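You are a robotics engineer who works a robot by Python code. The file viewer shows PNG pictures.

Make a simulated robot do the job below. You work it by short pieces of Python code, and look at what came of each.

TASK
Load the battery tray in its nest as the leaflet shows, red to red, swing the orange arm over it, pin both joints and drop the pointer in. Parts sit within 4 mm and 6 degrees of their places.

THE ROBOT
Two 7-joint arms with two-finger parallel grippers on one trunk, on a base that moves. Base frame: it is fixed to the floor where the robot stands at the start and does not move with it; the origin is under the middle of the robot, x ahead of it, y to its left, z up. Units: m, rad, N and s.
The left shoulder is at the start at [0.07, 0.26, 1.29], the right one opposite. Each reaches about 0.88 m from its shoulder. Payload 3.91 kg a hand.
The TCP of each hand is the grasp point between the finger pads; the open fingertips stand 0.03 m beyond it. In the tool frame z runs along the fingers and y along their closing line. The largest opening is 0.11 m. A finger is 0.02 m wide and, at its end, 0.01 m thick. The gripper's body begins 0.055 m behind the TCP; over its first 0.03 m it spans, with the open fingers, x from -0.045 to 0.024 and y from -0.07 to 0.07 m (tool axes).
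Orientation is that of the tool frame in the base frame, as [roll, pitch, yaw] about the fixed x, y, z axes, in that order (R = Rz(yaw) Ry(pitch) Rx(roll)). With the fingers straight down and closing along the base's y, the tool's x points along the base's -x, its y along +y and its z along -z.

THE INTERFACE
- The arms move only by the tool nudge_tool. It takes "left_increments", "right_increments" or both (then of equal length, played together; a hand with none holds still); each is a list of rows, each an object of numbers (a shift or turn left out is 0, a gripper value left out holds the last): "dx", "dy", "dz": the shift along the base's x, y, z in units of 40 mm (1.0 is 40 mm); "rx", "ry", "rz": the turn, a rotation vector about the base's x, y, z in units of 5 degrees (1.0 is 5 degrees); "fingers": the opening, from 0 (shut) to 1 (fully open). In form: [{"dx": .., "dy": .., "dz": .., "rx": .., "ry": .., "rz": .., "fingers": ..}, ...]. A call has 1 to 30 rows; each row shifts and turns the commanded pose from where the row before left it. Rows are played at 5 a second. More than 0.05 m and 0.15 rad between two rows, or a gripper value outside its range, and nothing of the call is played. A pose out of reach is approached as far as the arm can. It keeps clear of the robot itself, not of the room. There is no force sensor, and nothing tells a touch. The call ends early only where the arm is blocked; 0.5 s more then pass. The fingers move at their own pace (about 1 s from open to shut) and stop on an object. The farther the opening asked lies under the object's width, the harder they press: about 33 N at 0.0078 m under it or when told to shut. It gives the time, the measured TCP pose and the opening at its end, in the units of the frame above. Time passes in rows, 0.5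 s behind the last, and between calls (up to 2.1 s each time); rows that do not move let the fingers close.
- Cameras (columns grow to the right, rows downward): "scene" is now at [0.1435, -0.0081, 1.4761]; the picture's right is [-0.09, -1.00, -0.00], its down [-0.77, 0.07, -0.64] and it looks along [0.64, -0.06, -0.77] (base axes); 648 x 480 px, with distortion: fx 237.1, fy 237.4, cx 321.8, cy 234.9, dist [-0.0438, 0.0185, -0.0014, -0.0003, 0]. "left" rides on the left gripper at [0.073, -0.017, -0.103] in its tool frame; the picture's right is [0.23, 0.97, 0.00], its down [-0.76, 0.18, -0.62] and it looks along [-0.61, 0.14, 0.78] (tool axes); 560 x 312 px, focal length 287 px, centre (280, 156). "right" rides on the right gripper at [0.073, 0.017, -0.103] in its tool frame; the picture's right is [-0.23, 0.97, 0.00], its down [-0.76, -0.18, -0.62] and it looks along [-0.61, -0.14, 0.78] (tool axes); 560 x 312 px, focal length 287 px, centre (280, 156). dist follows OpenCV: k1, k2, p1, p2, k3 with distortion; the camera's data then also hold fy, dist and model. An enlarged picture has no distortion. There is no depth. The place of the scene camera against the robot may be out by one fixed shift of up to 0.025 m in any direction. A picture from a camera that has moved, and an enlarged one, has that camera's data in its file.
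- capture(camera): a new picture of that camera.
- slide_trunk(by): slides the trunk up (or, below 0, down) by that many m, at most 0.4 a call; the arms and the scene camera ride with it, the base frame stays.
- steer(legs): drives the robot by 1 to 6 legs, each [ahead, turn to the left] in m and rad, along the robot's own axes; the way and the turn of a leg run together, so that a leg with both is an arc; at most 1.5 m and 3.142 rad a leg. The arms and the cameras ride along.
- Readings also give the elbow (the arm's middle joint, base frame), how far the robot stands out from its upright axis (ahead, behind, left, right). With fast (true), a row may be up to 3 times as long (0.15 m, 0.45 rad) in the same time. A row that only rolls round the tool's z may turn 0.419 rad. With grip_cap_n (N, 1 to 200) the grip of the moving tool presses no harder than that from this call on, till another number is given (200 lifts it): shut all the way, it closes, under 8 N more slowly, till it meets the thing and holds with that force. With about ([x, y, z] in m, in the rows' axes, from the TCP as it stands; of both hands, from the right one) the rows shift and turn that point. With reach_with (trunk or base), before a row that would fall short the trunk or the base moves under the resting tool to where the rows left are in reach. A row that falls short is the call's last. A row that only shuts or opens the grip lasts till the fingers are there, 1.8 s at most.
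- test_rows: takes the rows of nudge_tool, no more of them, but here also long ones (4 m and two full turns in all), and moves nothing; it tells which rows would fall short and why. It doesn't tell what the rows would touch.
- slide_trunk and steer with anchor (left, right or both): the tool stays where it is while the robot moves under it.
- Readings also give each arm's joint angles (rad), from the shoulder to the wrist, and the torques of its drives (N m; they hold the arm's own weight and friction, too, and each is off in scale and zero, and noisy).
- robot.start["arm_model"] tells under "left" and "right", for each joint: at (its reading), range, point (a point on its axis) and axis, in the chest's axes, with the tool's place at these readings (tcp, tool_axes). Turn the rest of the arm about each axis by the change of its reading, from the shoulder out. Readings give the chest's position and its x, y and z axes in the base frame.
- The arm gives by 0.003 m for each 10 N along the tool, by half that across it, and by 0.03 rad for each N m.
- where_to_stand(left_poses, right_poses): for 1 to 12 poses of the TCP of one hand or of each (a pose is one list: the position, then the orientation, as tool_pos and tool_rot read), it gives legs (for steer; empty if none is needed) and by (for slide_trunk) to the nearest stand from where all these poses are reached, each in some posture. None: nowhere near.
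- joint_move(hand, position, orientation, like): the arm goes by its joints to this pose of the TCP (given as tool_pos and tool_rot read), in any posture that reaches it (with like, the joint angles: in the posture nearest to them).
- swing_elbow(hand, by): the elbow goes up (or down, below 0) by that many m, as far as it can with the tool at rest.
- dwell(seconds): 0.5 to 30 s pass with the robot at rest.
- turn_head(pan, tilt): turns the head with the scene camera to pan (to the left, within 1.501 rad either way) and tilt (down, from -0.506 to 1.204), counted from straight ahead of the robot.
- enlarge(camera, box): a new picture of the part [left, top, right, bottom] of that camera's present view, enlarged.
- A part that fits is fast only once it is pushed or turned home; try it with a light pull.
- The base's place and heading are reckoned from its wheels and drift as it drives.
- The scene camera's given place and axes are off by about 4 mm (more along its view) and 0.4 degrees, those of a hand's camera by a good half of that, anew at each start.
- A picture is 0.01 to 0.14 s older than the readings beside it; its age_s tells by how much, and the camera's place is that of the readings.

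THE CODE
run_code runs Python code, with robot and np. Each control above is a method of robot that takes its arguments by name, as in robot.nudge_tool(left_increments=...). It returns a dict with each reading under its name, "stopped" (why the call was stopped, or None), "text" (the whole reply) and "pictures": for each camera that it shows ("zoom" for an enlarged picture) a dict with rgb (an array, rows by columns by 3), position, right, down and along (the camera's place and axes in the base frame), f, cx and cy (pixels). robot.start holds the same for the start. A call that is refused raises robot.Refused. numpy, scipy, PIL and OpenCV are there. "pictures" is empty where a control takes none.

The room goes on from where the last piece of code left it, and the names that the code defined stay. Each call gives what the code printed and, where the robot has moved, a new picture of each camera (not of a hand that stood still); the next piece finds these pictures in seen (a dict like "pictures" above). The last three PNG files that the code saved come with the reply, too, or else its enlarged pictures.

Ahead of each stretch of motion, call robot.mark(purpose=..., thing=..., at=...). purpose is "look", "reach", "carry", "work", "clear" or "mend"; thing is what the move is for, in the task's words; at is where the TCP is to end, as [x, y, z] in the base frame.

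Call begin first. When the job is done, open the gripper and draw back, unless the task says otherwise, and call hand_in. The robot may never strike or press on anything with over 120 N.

Request:
begin()

```text
The code runs in /workdir/runs/start0.
time_s: 0.0
left_tool_pos: [0.375, 0.0951, 1.1962]
left_tool_rot: [3.14, 0.002, 3.141]
left_grip_width: 0.11
left_joint angles: [2.217, 0.283, -1.709, 2.232, -1.206, 0.513, -2.71]
left_joint torques: [21.2, -0.74, 6.84, -5.03, 0.18, -0.07, 0.19]
left_elbow: [0.3701, 0.3364, 1.5106]
right_tool_pos: [0.3277, -0.2042, 1.2303]
right_tool_rot: [3.141, 0.001, 3.14]
right_grip_width: 0.1098
right_joint angles: [2.26, 0.623, -1.508, 2.503, -1.351, 0.696, -2.733]
right_joint torques: [13.39, -3.14, 5.3, -4.82, 0.05, -0.03, -0.07]
right_elbow: [0.321, -0.4552, 1.4959]
trunk travel left (down, up): [-0.8, 0.14]
robot x, y, heading: [0.0011, 0.001, 0.0]
stands out: [0.447, 0.284, 0.406, 0.522]
chest position: [-0.0, 0.0002, 1.2906]
chest axes: [[1.0, 0.0, -0.0001], [0.0, 1.0, 0.0001], [0.0001, -0.0001, 1.0]]
head pan, tilt: [-0.087, 0.876]
at 0 s; pictures: scene, right, left
```

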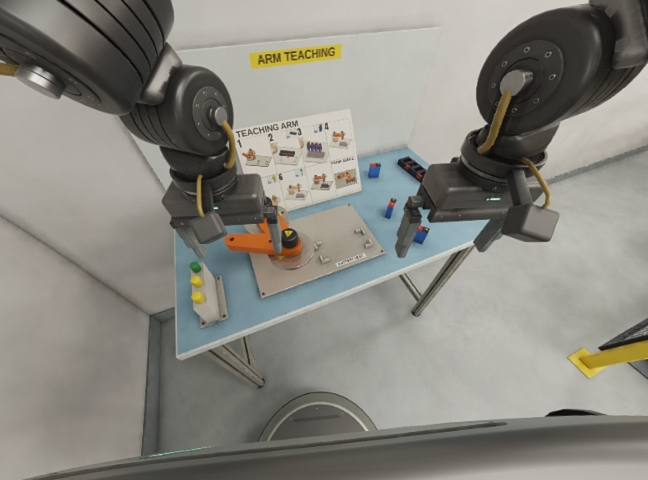

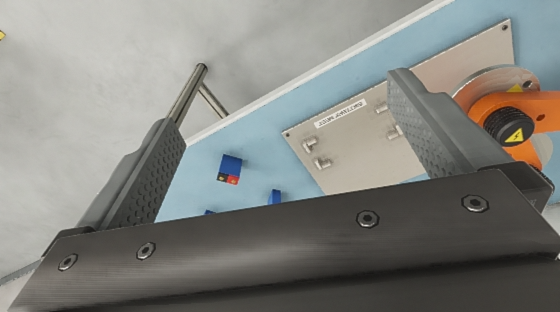

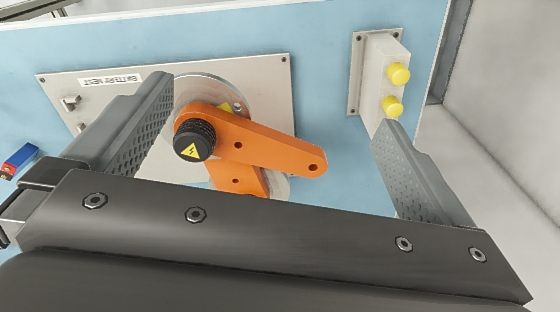

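```python
from PIL import Image
import json
print(robot.start.keys())
print(robot.start['text'] if 'text' in robot.start else '')
print(robot.start['arm_model'])
def save(p,name):
    Image.fromarray(p['rgb']).save(name)
r=robot.enlarge(camera='scene',box=[230,100,370,215]); print(r['text']); save(r['pictures']['zoom'],'leaf.png')
r=robot.enlarge(camera='scene',box=[170,180,330,340]); save(r['pictures']['zoom'],'a.png')
r=robot.enlarge(camera='scene',box=[300,140,460,290]); save(r['pictures']['zoom'],'b.png')
print({k:v for k,v in r['pictures']['zoom'].items() if k!='rgb'}, r['pictures']['zoom']['rgb'].shape)
```

```text
dict_keys(['stopped', 'text', 'time_s', 'left_tool_pos', 'left_tool_rot', 'left_grip_width', 'left_joint angles', 'left_joint torques', 'left_elbow', 'right_tool_pos', 'right_tool_rot', 'right_grip_width', 'right_joint angles', 'right_joint torques', 'right_elbow', 'trunk travel left (down, up)', 'robot x, y, heading', 'stands out', 'chest position', 'chest axes', 'head pan, tilt', 'pictures', 'arm_model'])
time_s: 0.0
left_tool_pos: [0.375, 0.0951, 1.1962]
left_tool_rot: [3.14, 0.002, 3.141]
left_grip_width: 0.11
left_joint angles: [2.217, 0.283, -1.709, 2.232, -1.206, 0.513, -2.71]
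left_joint torques: [21.2, -0.74, 6.84, -5.03, 0.18, -0.07, 0.19]
left_elbow: [0.3701, 0.3364, 1.5106]
right_tool_pos: [0.3277, -0.2042, 1.2303]
right_tool_rot: [3.141, 0.001, 3.14]
right_grip_width: 0.1098
right_joint angles: [2.26, 0.623, -1.508, 2.503, -1.351, 0.696, -2.733]
right_joint torques: [13.39, -3.14, 5.3, -4.82, 0.05, -0.03, -0.07]
right_elbow: [0.321, -0.4552, 1.4959]
trunk travel left (down, up): [-0.8, 0.14]
robot x, y, heading: [0.0011, 0.001, 0.0]
stands out: [0.447, 0.284, 0.406, 0.522]
chest position: [-0.0, 0.0002, 1.2906]
chest axes: [[1.0, 0.0, -0.0001], [0.0, 1.0, 0.0001], [0.0001, -0.0001, 1.0]]
head pan, tilt: [-0.087, 0.876]
{'left': {'at': [2.21692, 0.28309, -1.70938, 2.23193, -1.20567, 0.51295, -2.71015], 'range': [[-1.15192, 2.96706], [-0.40143, 2.56563], [-2.56563, 2.56563], [0.03491, 2.51327], [-1.46608, 1.46608], [-2.00713, 2.00713], [-3.00197, 3.00197]], 'point': [[0.0698, 0.1879, 0.0001], [0.0698, 0.2602, 0.0001], [0.1568, 0.2919, 0.0657], [0.3693, 0.3364, 0.2206], [0.3403, 0.1112, 0.1638], [0.3749, 0.0952, 0.0963], [0.3749, 0.0952, 0.0413]], 'axis': [[0.0, -1.0, 0.0001], [-0.6023, 0.0001, 0.7983], [-0.7665, -0.2793, -0.5783], [0.5657, 0.1325, -0.8139], [-0.7916, 0.3635, -0.4911], [0.4175, 0.9087, -0.0005], [-0.0001, 0.0006, 1.0]], 'slides': [False, False, False, False, False, False, False], 'tcp': [0.3749, 0.0951, -0.0937], 'tool_axes': [[-1.0, -0.0008, -0.0001], [-0.0008, 1.0, -0.0006], [0.0001, -0.0006, -1.0]]}, 'right': {'at': [2.26003, 0.62361, -1.50884, 2.50315, -1.35141, 0.69639, -2.73388], 'range': [[-1.15192, 2.96706], [-0.40143, 2.56563], [-2.56563, 2.56563], [0.03491, 2.51327], [-1.46608, 1.46608], [-2.00713, 2.00713], [-3.00197, 3.00197]], 'point': [[0.0698, -0.1877, 0.0001], [0.0698, -0.2601, 0.0001], [0.1409, -0.3263, 0.0587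], [0.3196, -0.4559, 0.2085], [0.2814, -0.2256, 0.1901], [0.3272, -0.2058, 0.1308], [0.3273, -0.2056, 0.0758]], 'axis': [[0.0, -1.0, 0.0001], [0.636, -0.0001, -0.7717], [0.6264, -0.5839, 0.5164], [-0.6627, -0.0503, 0.7472], [0.7028, 0.3027, 0.6438], [-0.3965, 0.918, 0.0013], [0.0023, 0.0024, -1.0]], 'slides': [False, False, False, False, False, False, False], 'tcp': [0.3276, -0.2053, -0.0592], 'tool_axes': [[-1.0, 0.0001, -0.0023], [0.0001, 1.0, 0.0024], [0.0023, 0.0024, -1.0]]}}
4.12 times; it has an f, cx and cy of its own
{'position': array([ 0.1435, -0.0081,  1.4761]), 'right': array([-8.630e-02, -9.963e-01, -1.000e-04]), 'down': array([-0.7654,  0.0664, -0.6402]), 'along': array([ 0.6378, -0.0552, -0.7682]), 'f': 749.2, 'cx': 136.4, 'cy': 304.0, 'age_s': 0.023} (481, 648, 3)
at 0 s; pictures: leaf.png, a.png, b.png
```

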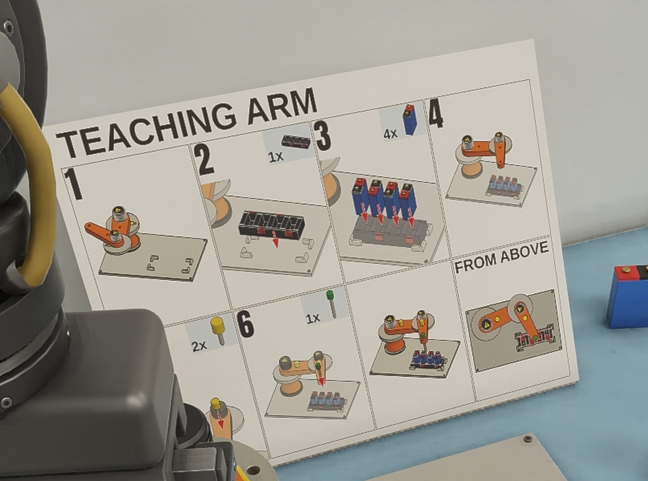

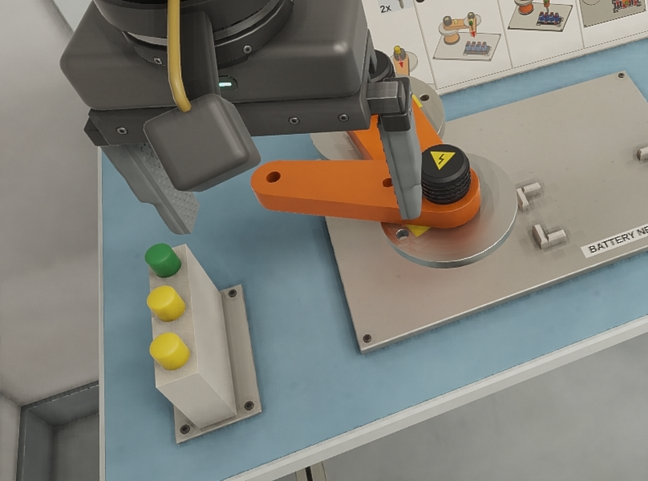

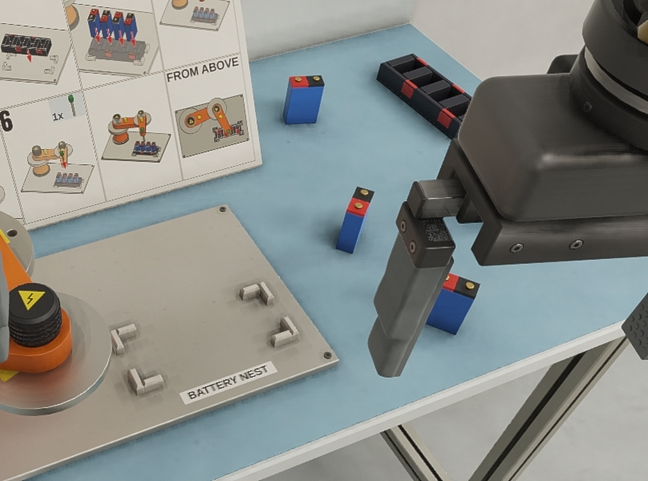

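```python
def zoom(cam,box,name,scale=1):
    r=robot.enlarge(camera=cam,box=box); p=r['pictures']['zoom']
    im=Image.fromarray(p['rgb'])
    if scale!=1: im=im.resize((int(im.width*scale),int(im.height*scale)),Image.LANCZOS)
    im.save(name); return p
zoom('scene',[265,115,335,170],'l1.png',2)
zoom('scene',[305,150,365,200],'l2.png',2)
zoom('scene',[260,155,325,210],'l3.png',2)
```

```text
at 0 s; pictures: l1.png, l2.png, l3.png
```

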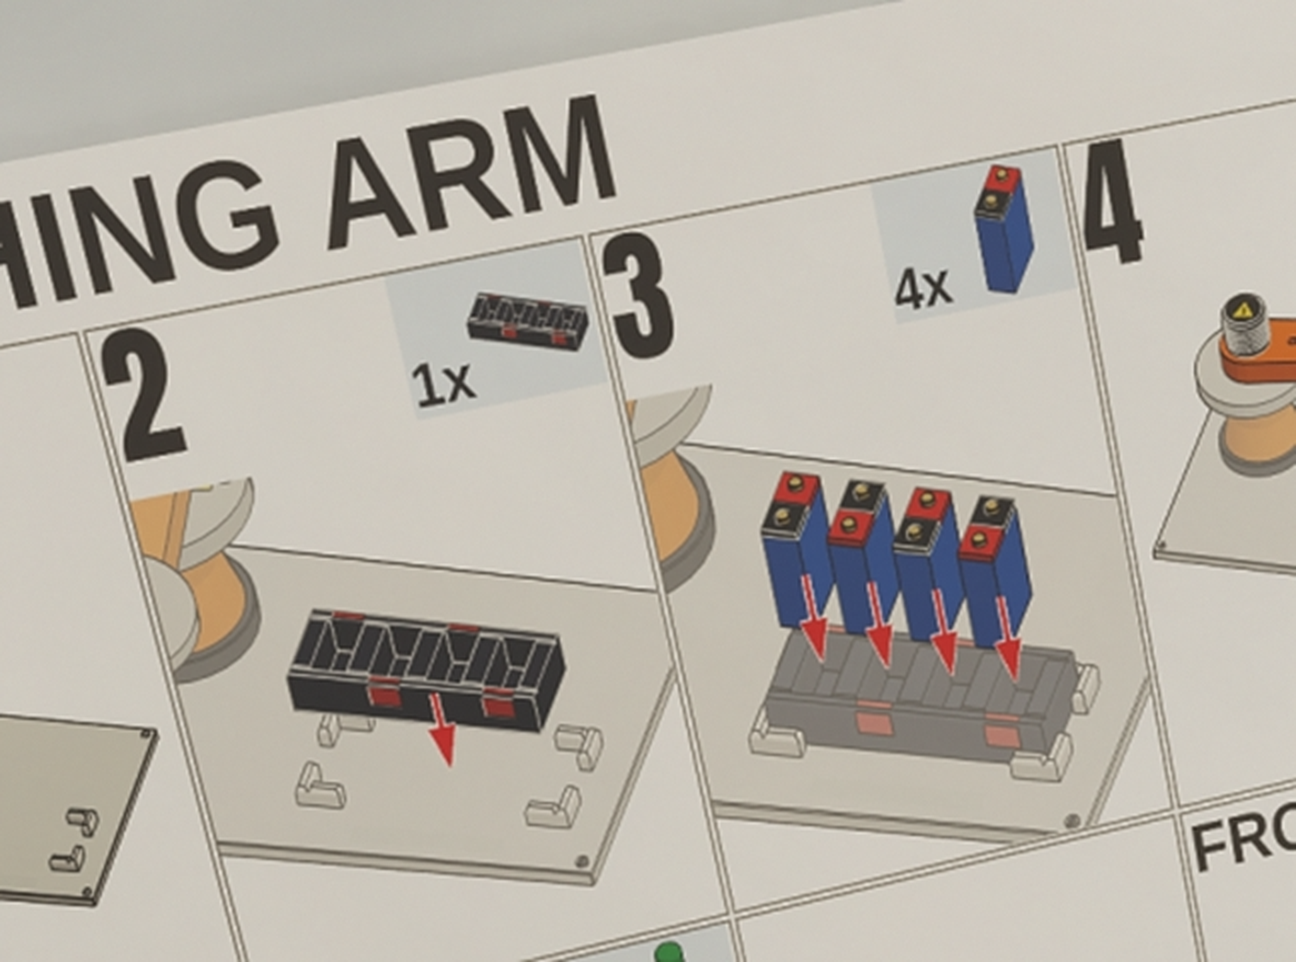

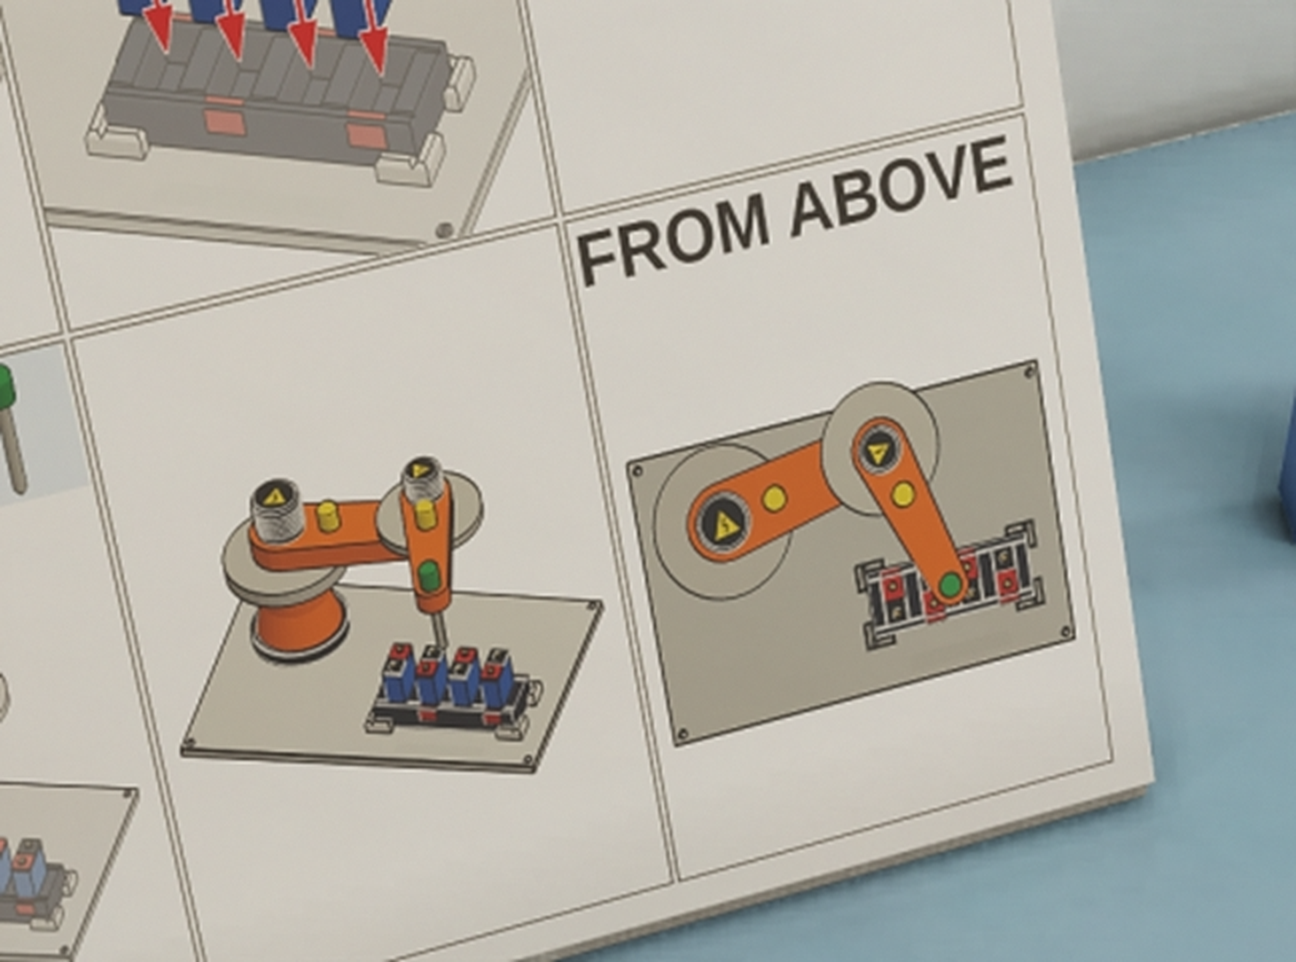

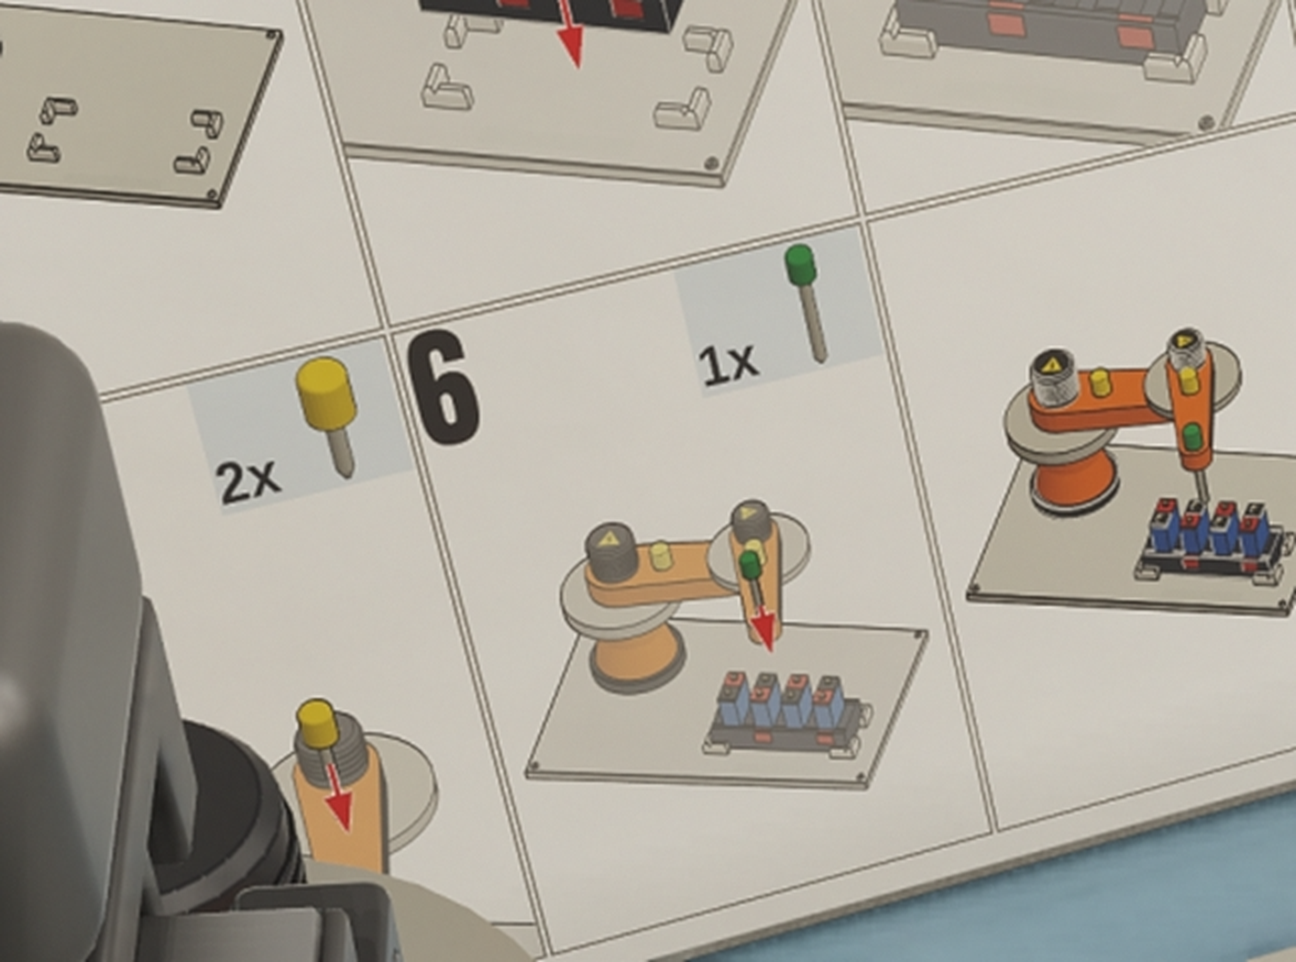

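```python
zoom('left',[150,50,350,210],'l1.png',2)
zoom('left',[320,10,460,150],'l2.png',2)
zoom('right',[190,80,410,230],'l3.png',2)
for k,p in robot.start['pictures'].items(): print(k,{a:b for a,b in p.items() if a!='rgb'})
```

```text
scene {'position': array([ 0.1435, -0.0081,  1.4761]), 'right': array([-8.630e-02, -9.963e-01, -1.000e-04]), 'down': array([-0.7654,  0.0664, -0.6402]), 'along': array([ 0.6378, -0.0552, -0.7682]), 'f': 237.1, 'cx': 321.8, 'cy': 234.9, 'fy': 237.4, 'dist': array([-0.0438,  0.0185, -0.0014, -0.0003,  0.    ]), 'model': 'radial', 'age_s': 0.023}
right {'position': array([ 0.2541, -0.1898,  1.3328]), 'right': array([0.2273, 0.9738, 0.0042]), 'down': array([ 0.7603, -0.1801,  0.6241]), 'along': array([ 0.6085, -0.1387, -0.7814]), 'f': 286.9, 'cx': 280.0, 'cy': 156.0, 'age_s': 0.024}
left {'position': array([0.3015, 0.0771, 1.2994]), 'right': array([-0.2287,  0.9735, -0.0011]), 'down': array([0.7611, 0.1795, 0.6234]), 'along': array([ 0.607 ,  0.1418, -0.7819]), 'f': 286.9, 'cx': 280.0, 'cy': 156.0, 'age_s': 0.041}
at 0 s; pictures: l1.png, l2.png, l3.png
```

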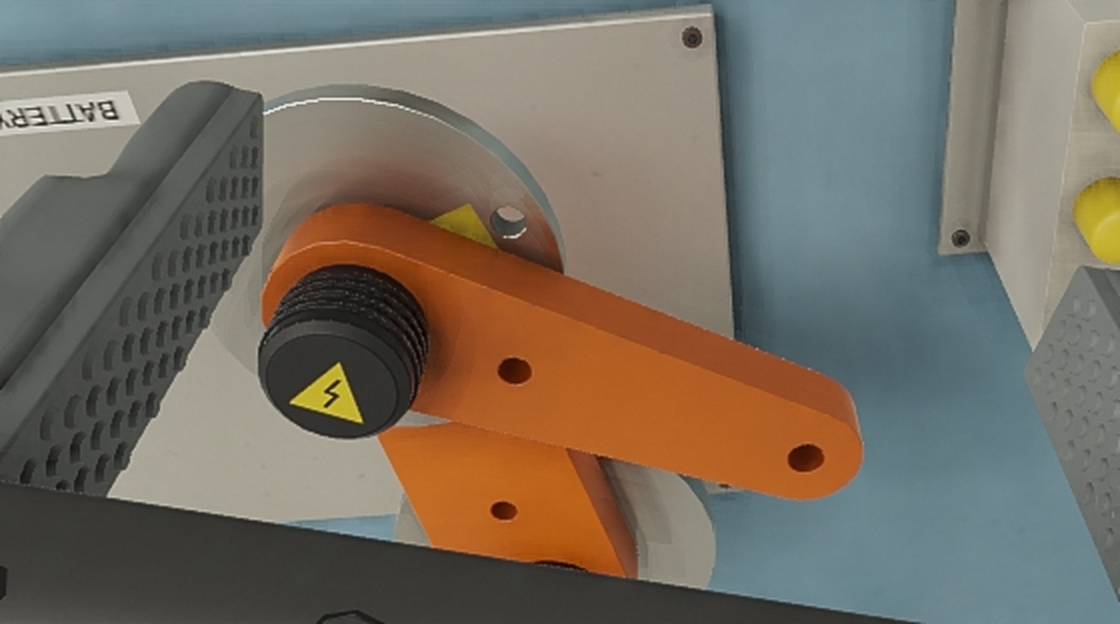

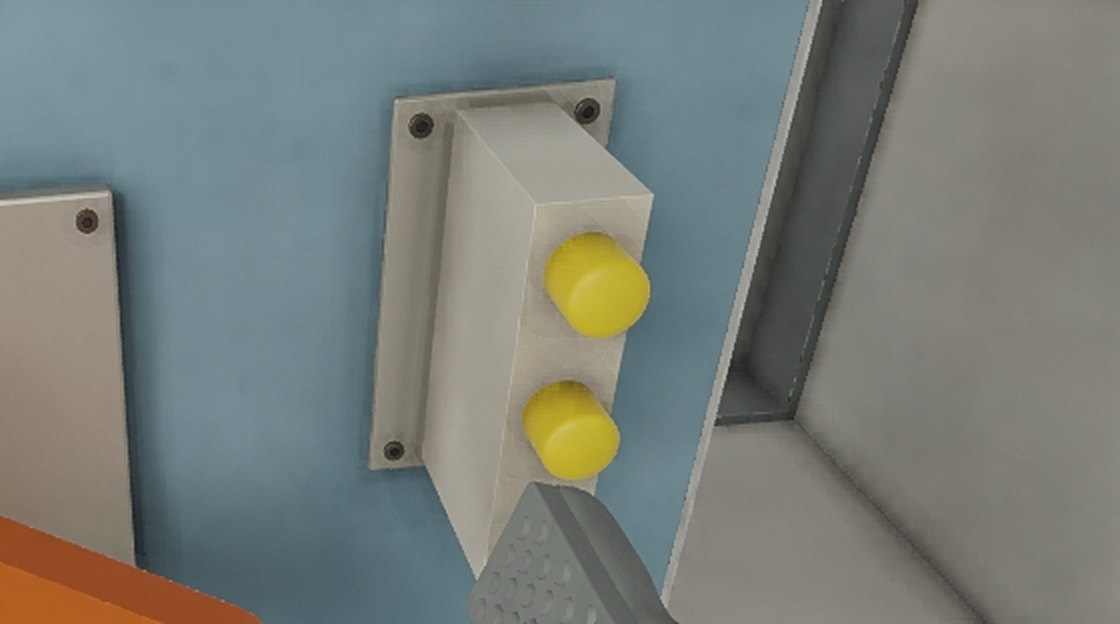

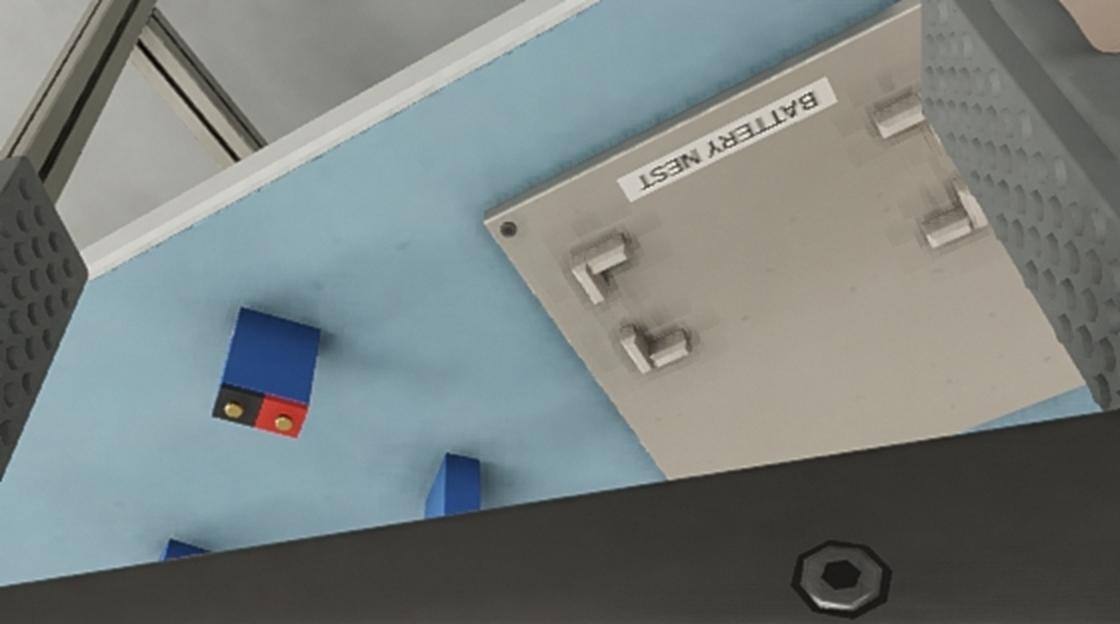

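```python
import cv2
from scipy.spatial.transform import Rotation as Rot
np.set_printoptions(precision=4,suppress=True,linewidth=150)
Z={}
def zoom(cam,box,name,scale=1):
    r=robot.enlarge(camera=cam,box=box); p=dict(r['pictures']['zoom'])
    im=Image.fromarray(p['rgb'])
    if scale!=1:
        im=im.resize((int(im.width*scale),int(im.height*scale)),Image.LANCZOS)
        p['rgb']=np.array(im); p['f']=p['f']*scale; p['cx']=p['cx']*scale; p['cy']=p['cy']*scale
    p['cam']=cam
    im.save(name+'.png'); Z[name]=p; return p
def ray(p,u,v):
    if 'dist' in p:
        K=np.array([[p['f'],0,p['cx']],[0,p['fy'],p['cy']],[0,0,1]])
        x,y=cv2.undistortPoints(np.array([[[u,v]]],float),K,np.array(p['dist']))[0,0]
    else: x,y=(u-p['cx'])/p['f'],(v-p['cy'])/p['f']
    d=np.array(p['along'])+x*np.array(p['right'])+y*np.array(p['down'])
    return np.array(p['position'],float),d/np.linalg.norm(d)
def onz(p,u,v,z,off=0):
    o,d=ray(p,u,v); o=o+off; return o+d*(z-o[2])/d[2]
def tri(rays):
    A=np.zeros((3,3));b=np.zeros(3)
    for o,d in rays:
        M=np.eye(3)-np.outer(d,d);A+=M;b+=M@o
    x=np.linalg.solve(A,b)
    return x,[round(float(np.linalg.norm(np.cross(x-o,d))),4) for o,d in rays]
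def proj(p,X,off=0):
    d=np.array(X)-(p['position']+off); z=d@p['along']
    return np.array([p['cx']+p['f']*(d@p['right'])/z,p['cy']+p['f']*(d@p['down'])/z])
zoom('left',[20,40,160,190],'L1',2)
zoom('right',[420,0,560,150],'R1',2)
zoom('scene',[215,190,395,310],'S1',2)
for k in Z: print(k,Z[k]['f'],Z[k]['cx'],Z[k]['cy'],Z[k]['rgb'].shape,Z[k]['along'])
```

```text
L1 1193.4 1164.8 482.6 (624, 1120, 3) [ 0.607   0.1418 -0.7819]
R1 1193.4 -44.8 649.0 (624, 1120, 3) [ 0.6085 -0.1387 -0.7814]
S1 1688.4 769.8 371.0 (962, 1296, 3) [ 0.6378 -0.0552 -0.7682]
at 0 s; pictures: L1.png, R1.png, S1.png
```

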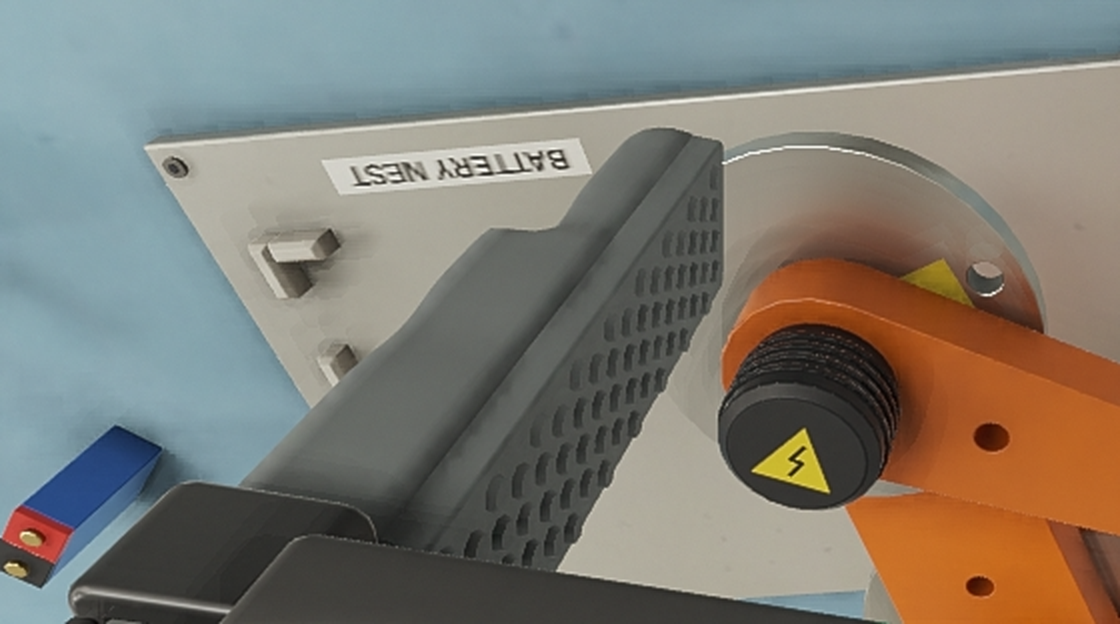

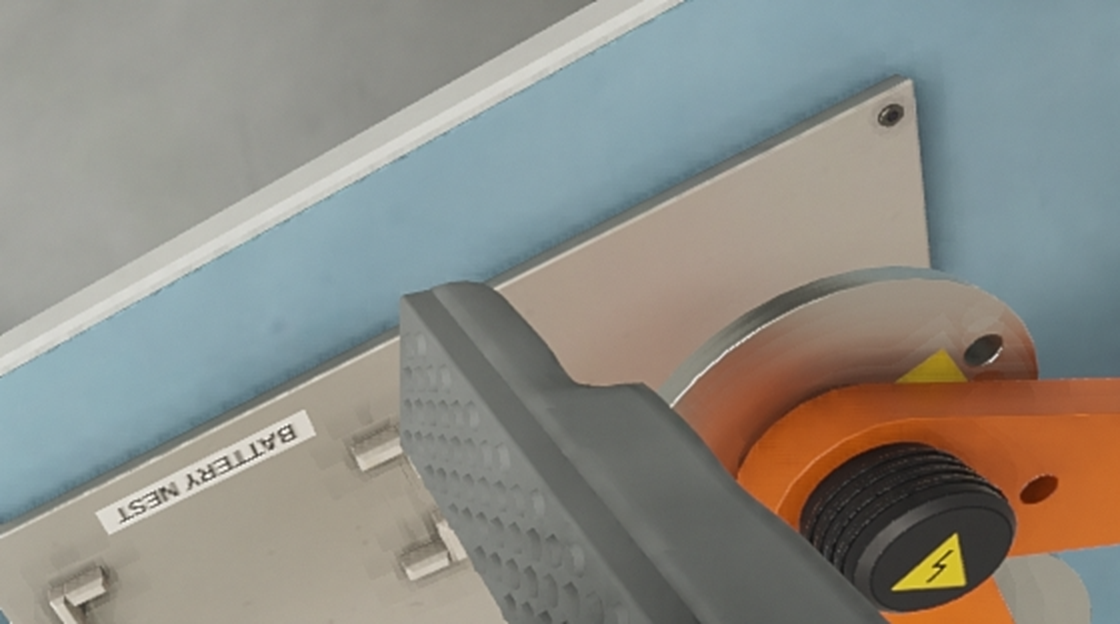

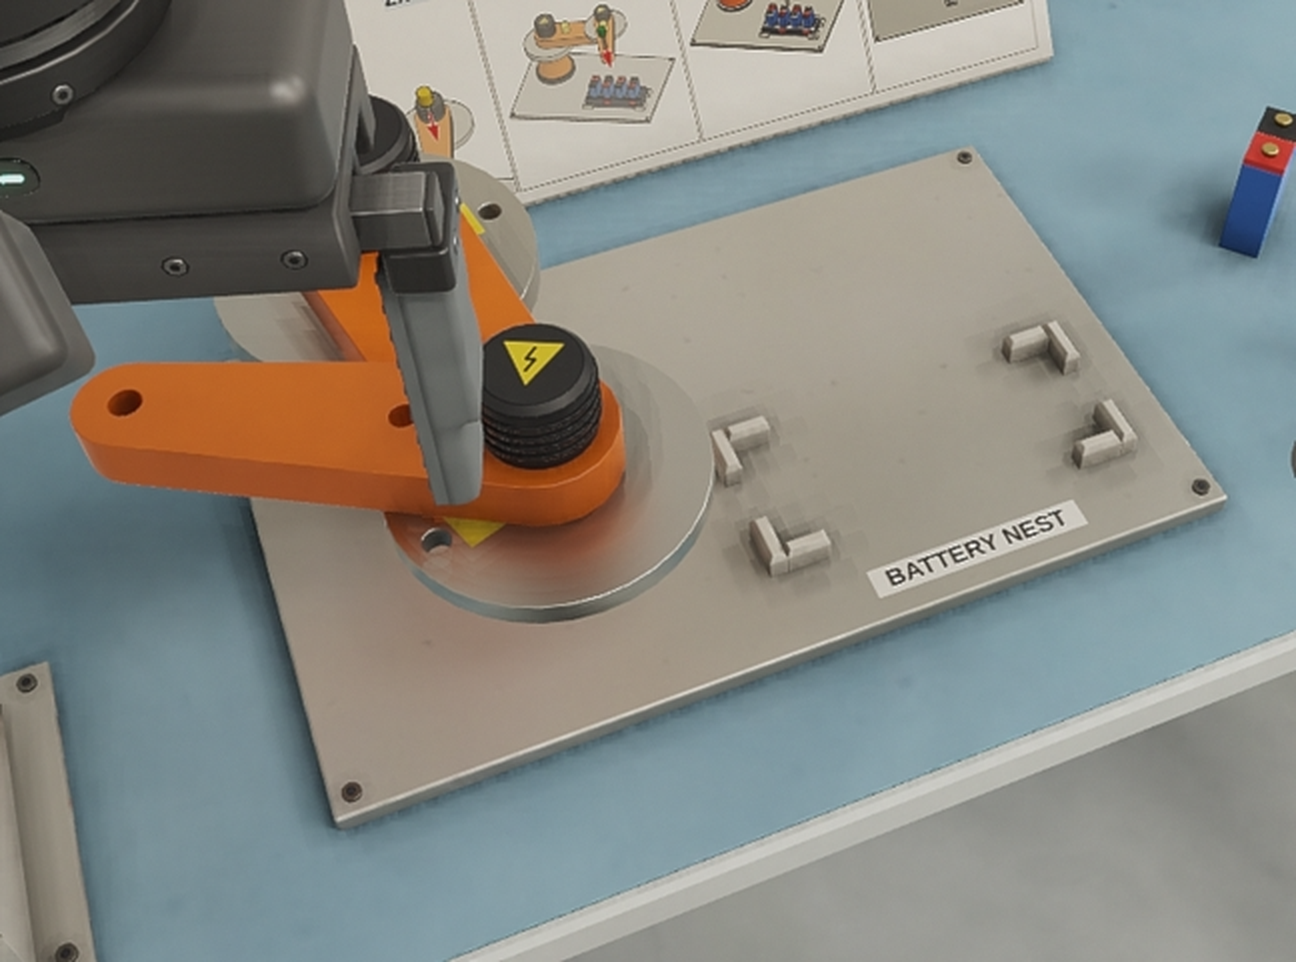

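```python
zoom('left',[150,50,350,210],'L2',2)
zoom('left',[320,10,460,150],'L3',2)
zoom('right',[190,80,410,230],'R2',2)
F={
'FR':[('L1',175,167),('R2',508,229),('S1',1200,487)],
'FL':[('L2',692,38),('R1',890,115),('S1',351,791)],
'dh':[('L1',985,277),('R1',983,349),('S1',436,541)],
'fh':[('L1',991,437),('R1',1038,489),('S1',403,414)],
't1':[('L1',805,428),('R1',958,533),('S1',528,384)],
't2':[('L1',752,472),('R1',892,590),('S1',564,344)],
't3':[('L1',830,494),('R1',966,586),('S1',503,341)],
'lTL':[('L1',592,175),('R1',316,433),('S1',868,573)],
'lBL':[('L1',580,138),('R1',304,409),('S1',880,598)],
'lTR':[('L1',339,194),('R1',109,533),('S1',1073,500)],
'lBR':[('L1',321,159),('R1',95,512),('S1',1087,523)],
}
P={}
for k,v in F.items():
    x,e=tri([ray(Z[n],u,w) for n,u,w in v[:2]]); P[k]=x
    o,d=ray(Z['S1'],*v[2][1:]); r=(x-o)-d*((x-o)@d)
    print(k,x,e,r)
A=np.zeros((3,3));b=np.zeros(3)
for k,v in F.items():
    o,d=ray(Z['S1'],*v[2][1:]);M=np.eye(3)-np.outer(d,d);A+=M;b+=M@(P[k]-o)
soff=np.linalg.solve(A,b);print(soff)
```

```text
FR [ 0.5698 -0.2462  0.8693] [0.002, 0.002] [ 0.0022 -0.0088  0.0048]
FL [0.4506 0.1181 0.871 ] [0.0015, 0.0015] [ 0.0018 -0.0095 -0.0012]
dh [0.4651 0.0656 1.0128] [0.0008, 0.0008] [ 0.0007 -0.0087 -0.001 ]
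fh [0.5    0.0749 1.0367] [0.0007, 0.0007] [ 0.0006 -0.008  -0.0012]
t1 [0.4847 0.0313 1.0671] [0.0005, 0.0005] [ 0.0006 -0.0071 -0.0003]
t2 [0.5014 0.0192 1.0668] [0.0007, 0.0007] [ 0.001  -0.0079  0.0002]
t3 [0.504  0.0384 1.0671] [0.0005, 0.0005] [ 0.0012 -0.0081 -0.    ]
lTL [ 0.5367 -0.092   0.8693] [0.0022, 0.0022] [ 0.0027 -0.008   0.0027]
lBL [ 0.5239 -0.0963  0.8678] [0.0016, 0.0016] [ 0.0021 -0.0086  0.0024]
lTR [ 0.5673 -0.1876  0.8693] [0.0021, 0.0021] [ 0.0023 -0.0083  0.0039]
lBR [ 0.5545 -0.1921  0.8686] [0.0017, 0.0017] [ 0.0018 -0.009   0.0038]
[ 0.0019 -0.0086  0.0008]
at 0 s; pictures: L2.png, L3.png, R2.png
```

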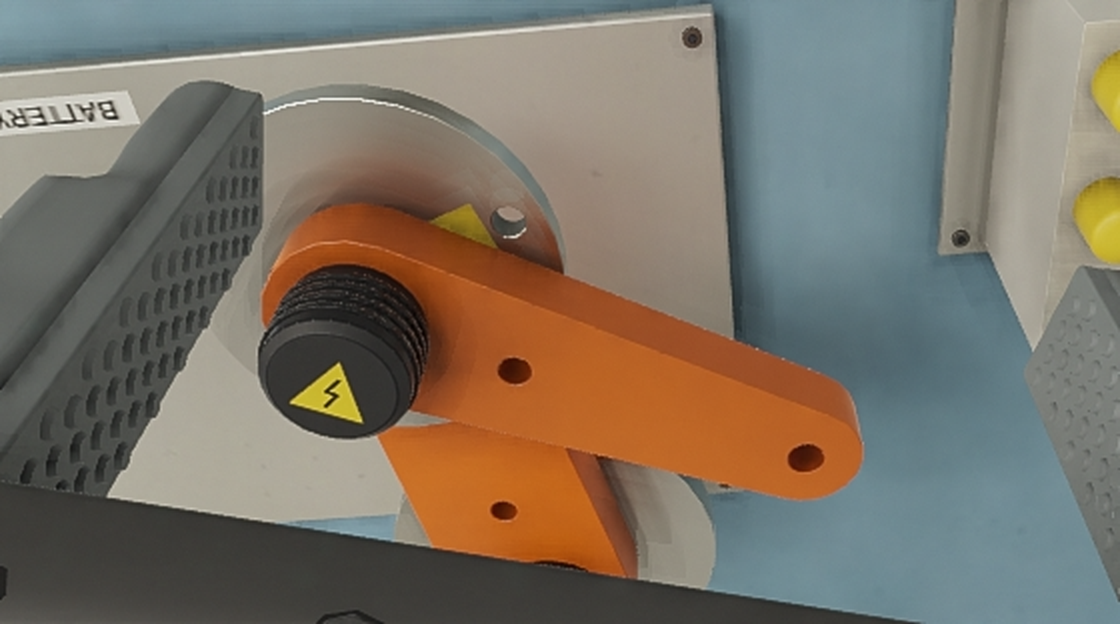

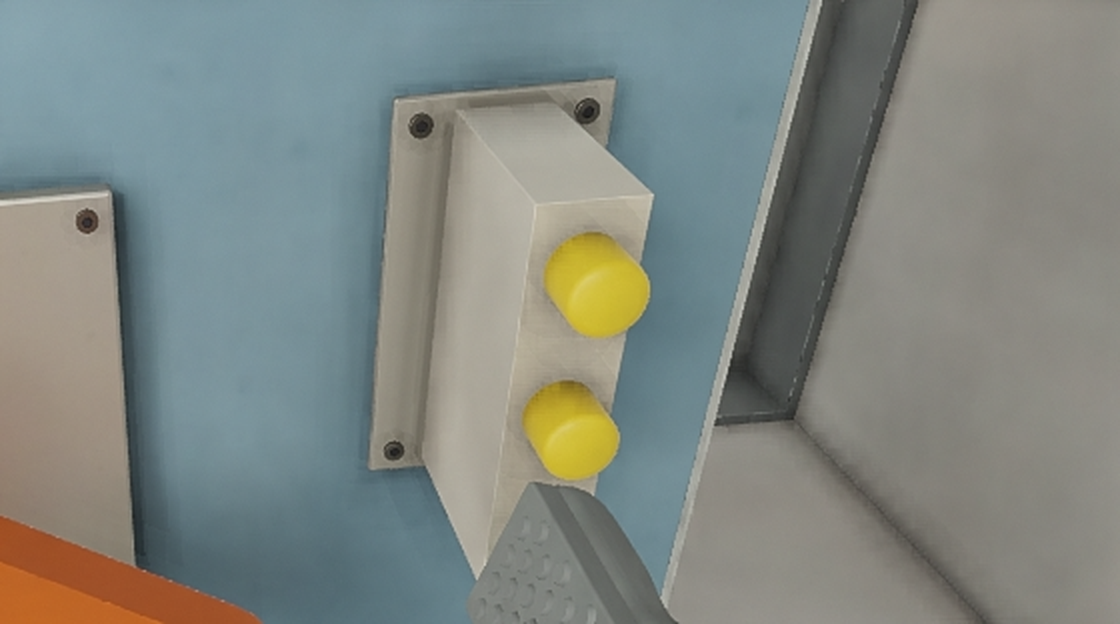

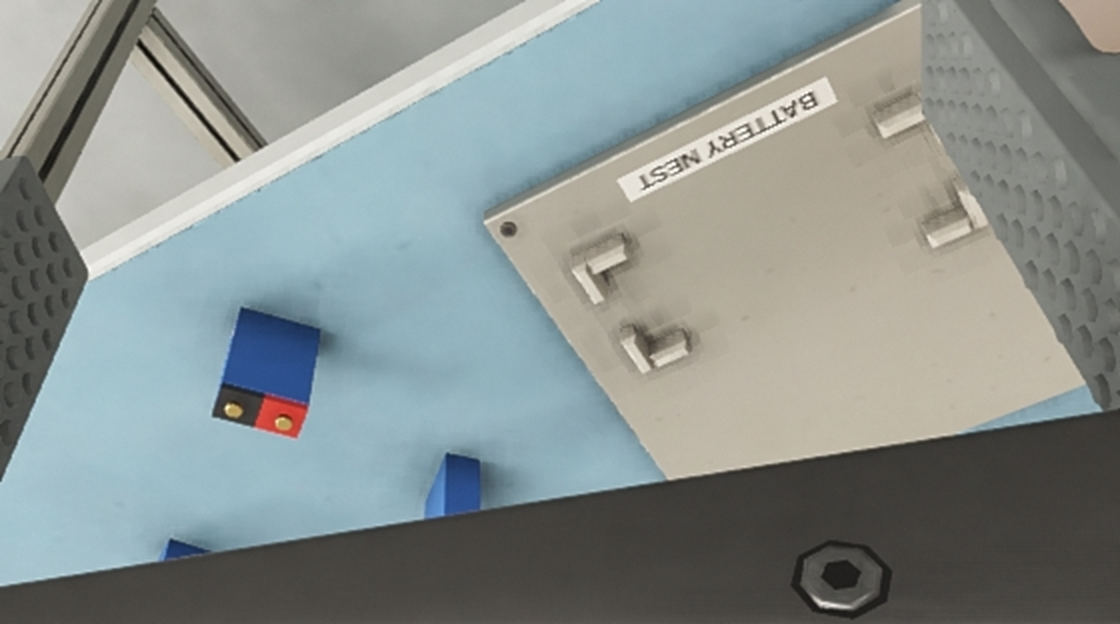

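```python
zoom('scene',[355,140,445,210],'S2',2)
zoom('scene',[370,190,450,255],'S3',2)
zoom('scene',[305,220,385,275],'S4',2)
```

```text
at 0 s; pictures: S2.png, S3.png, S4.png
```

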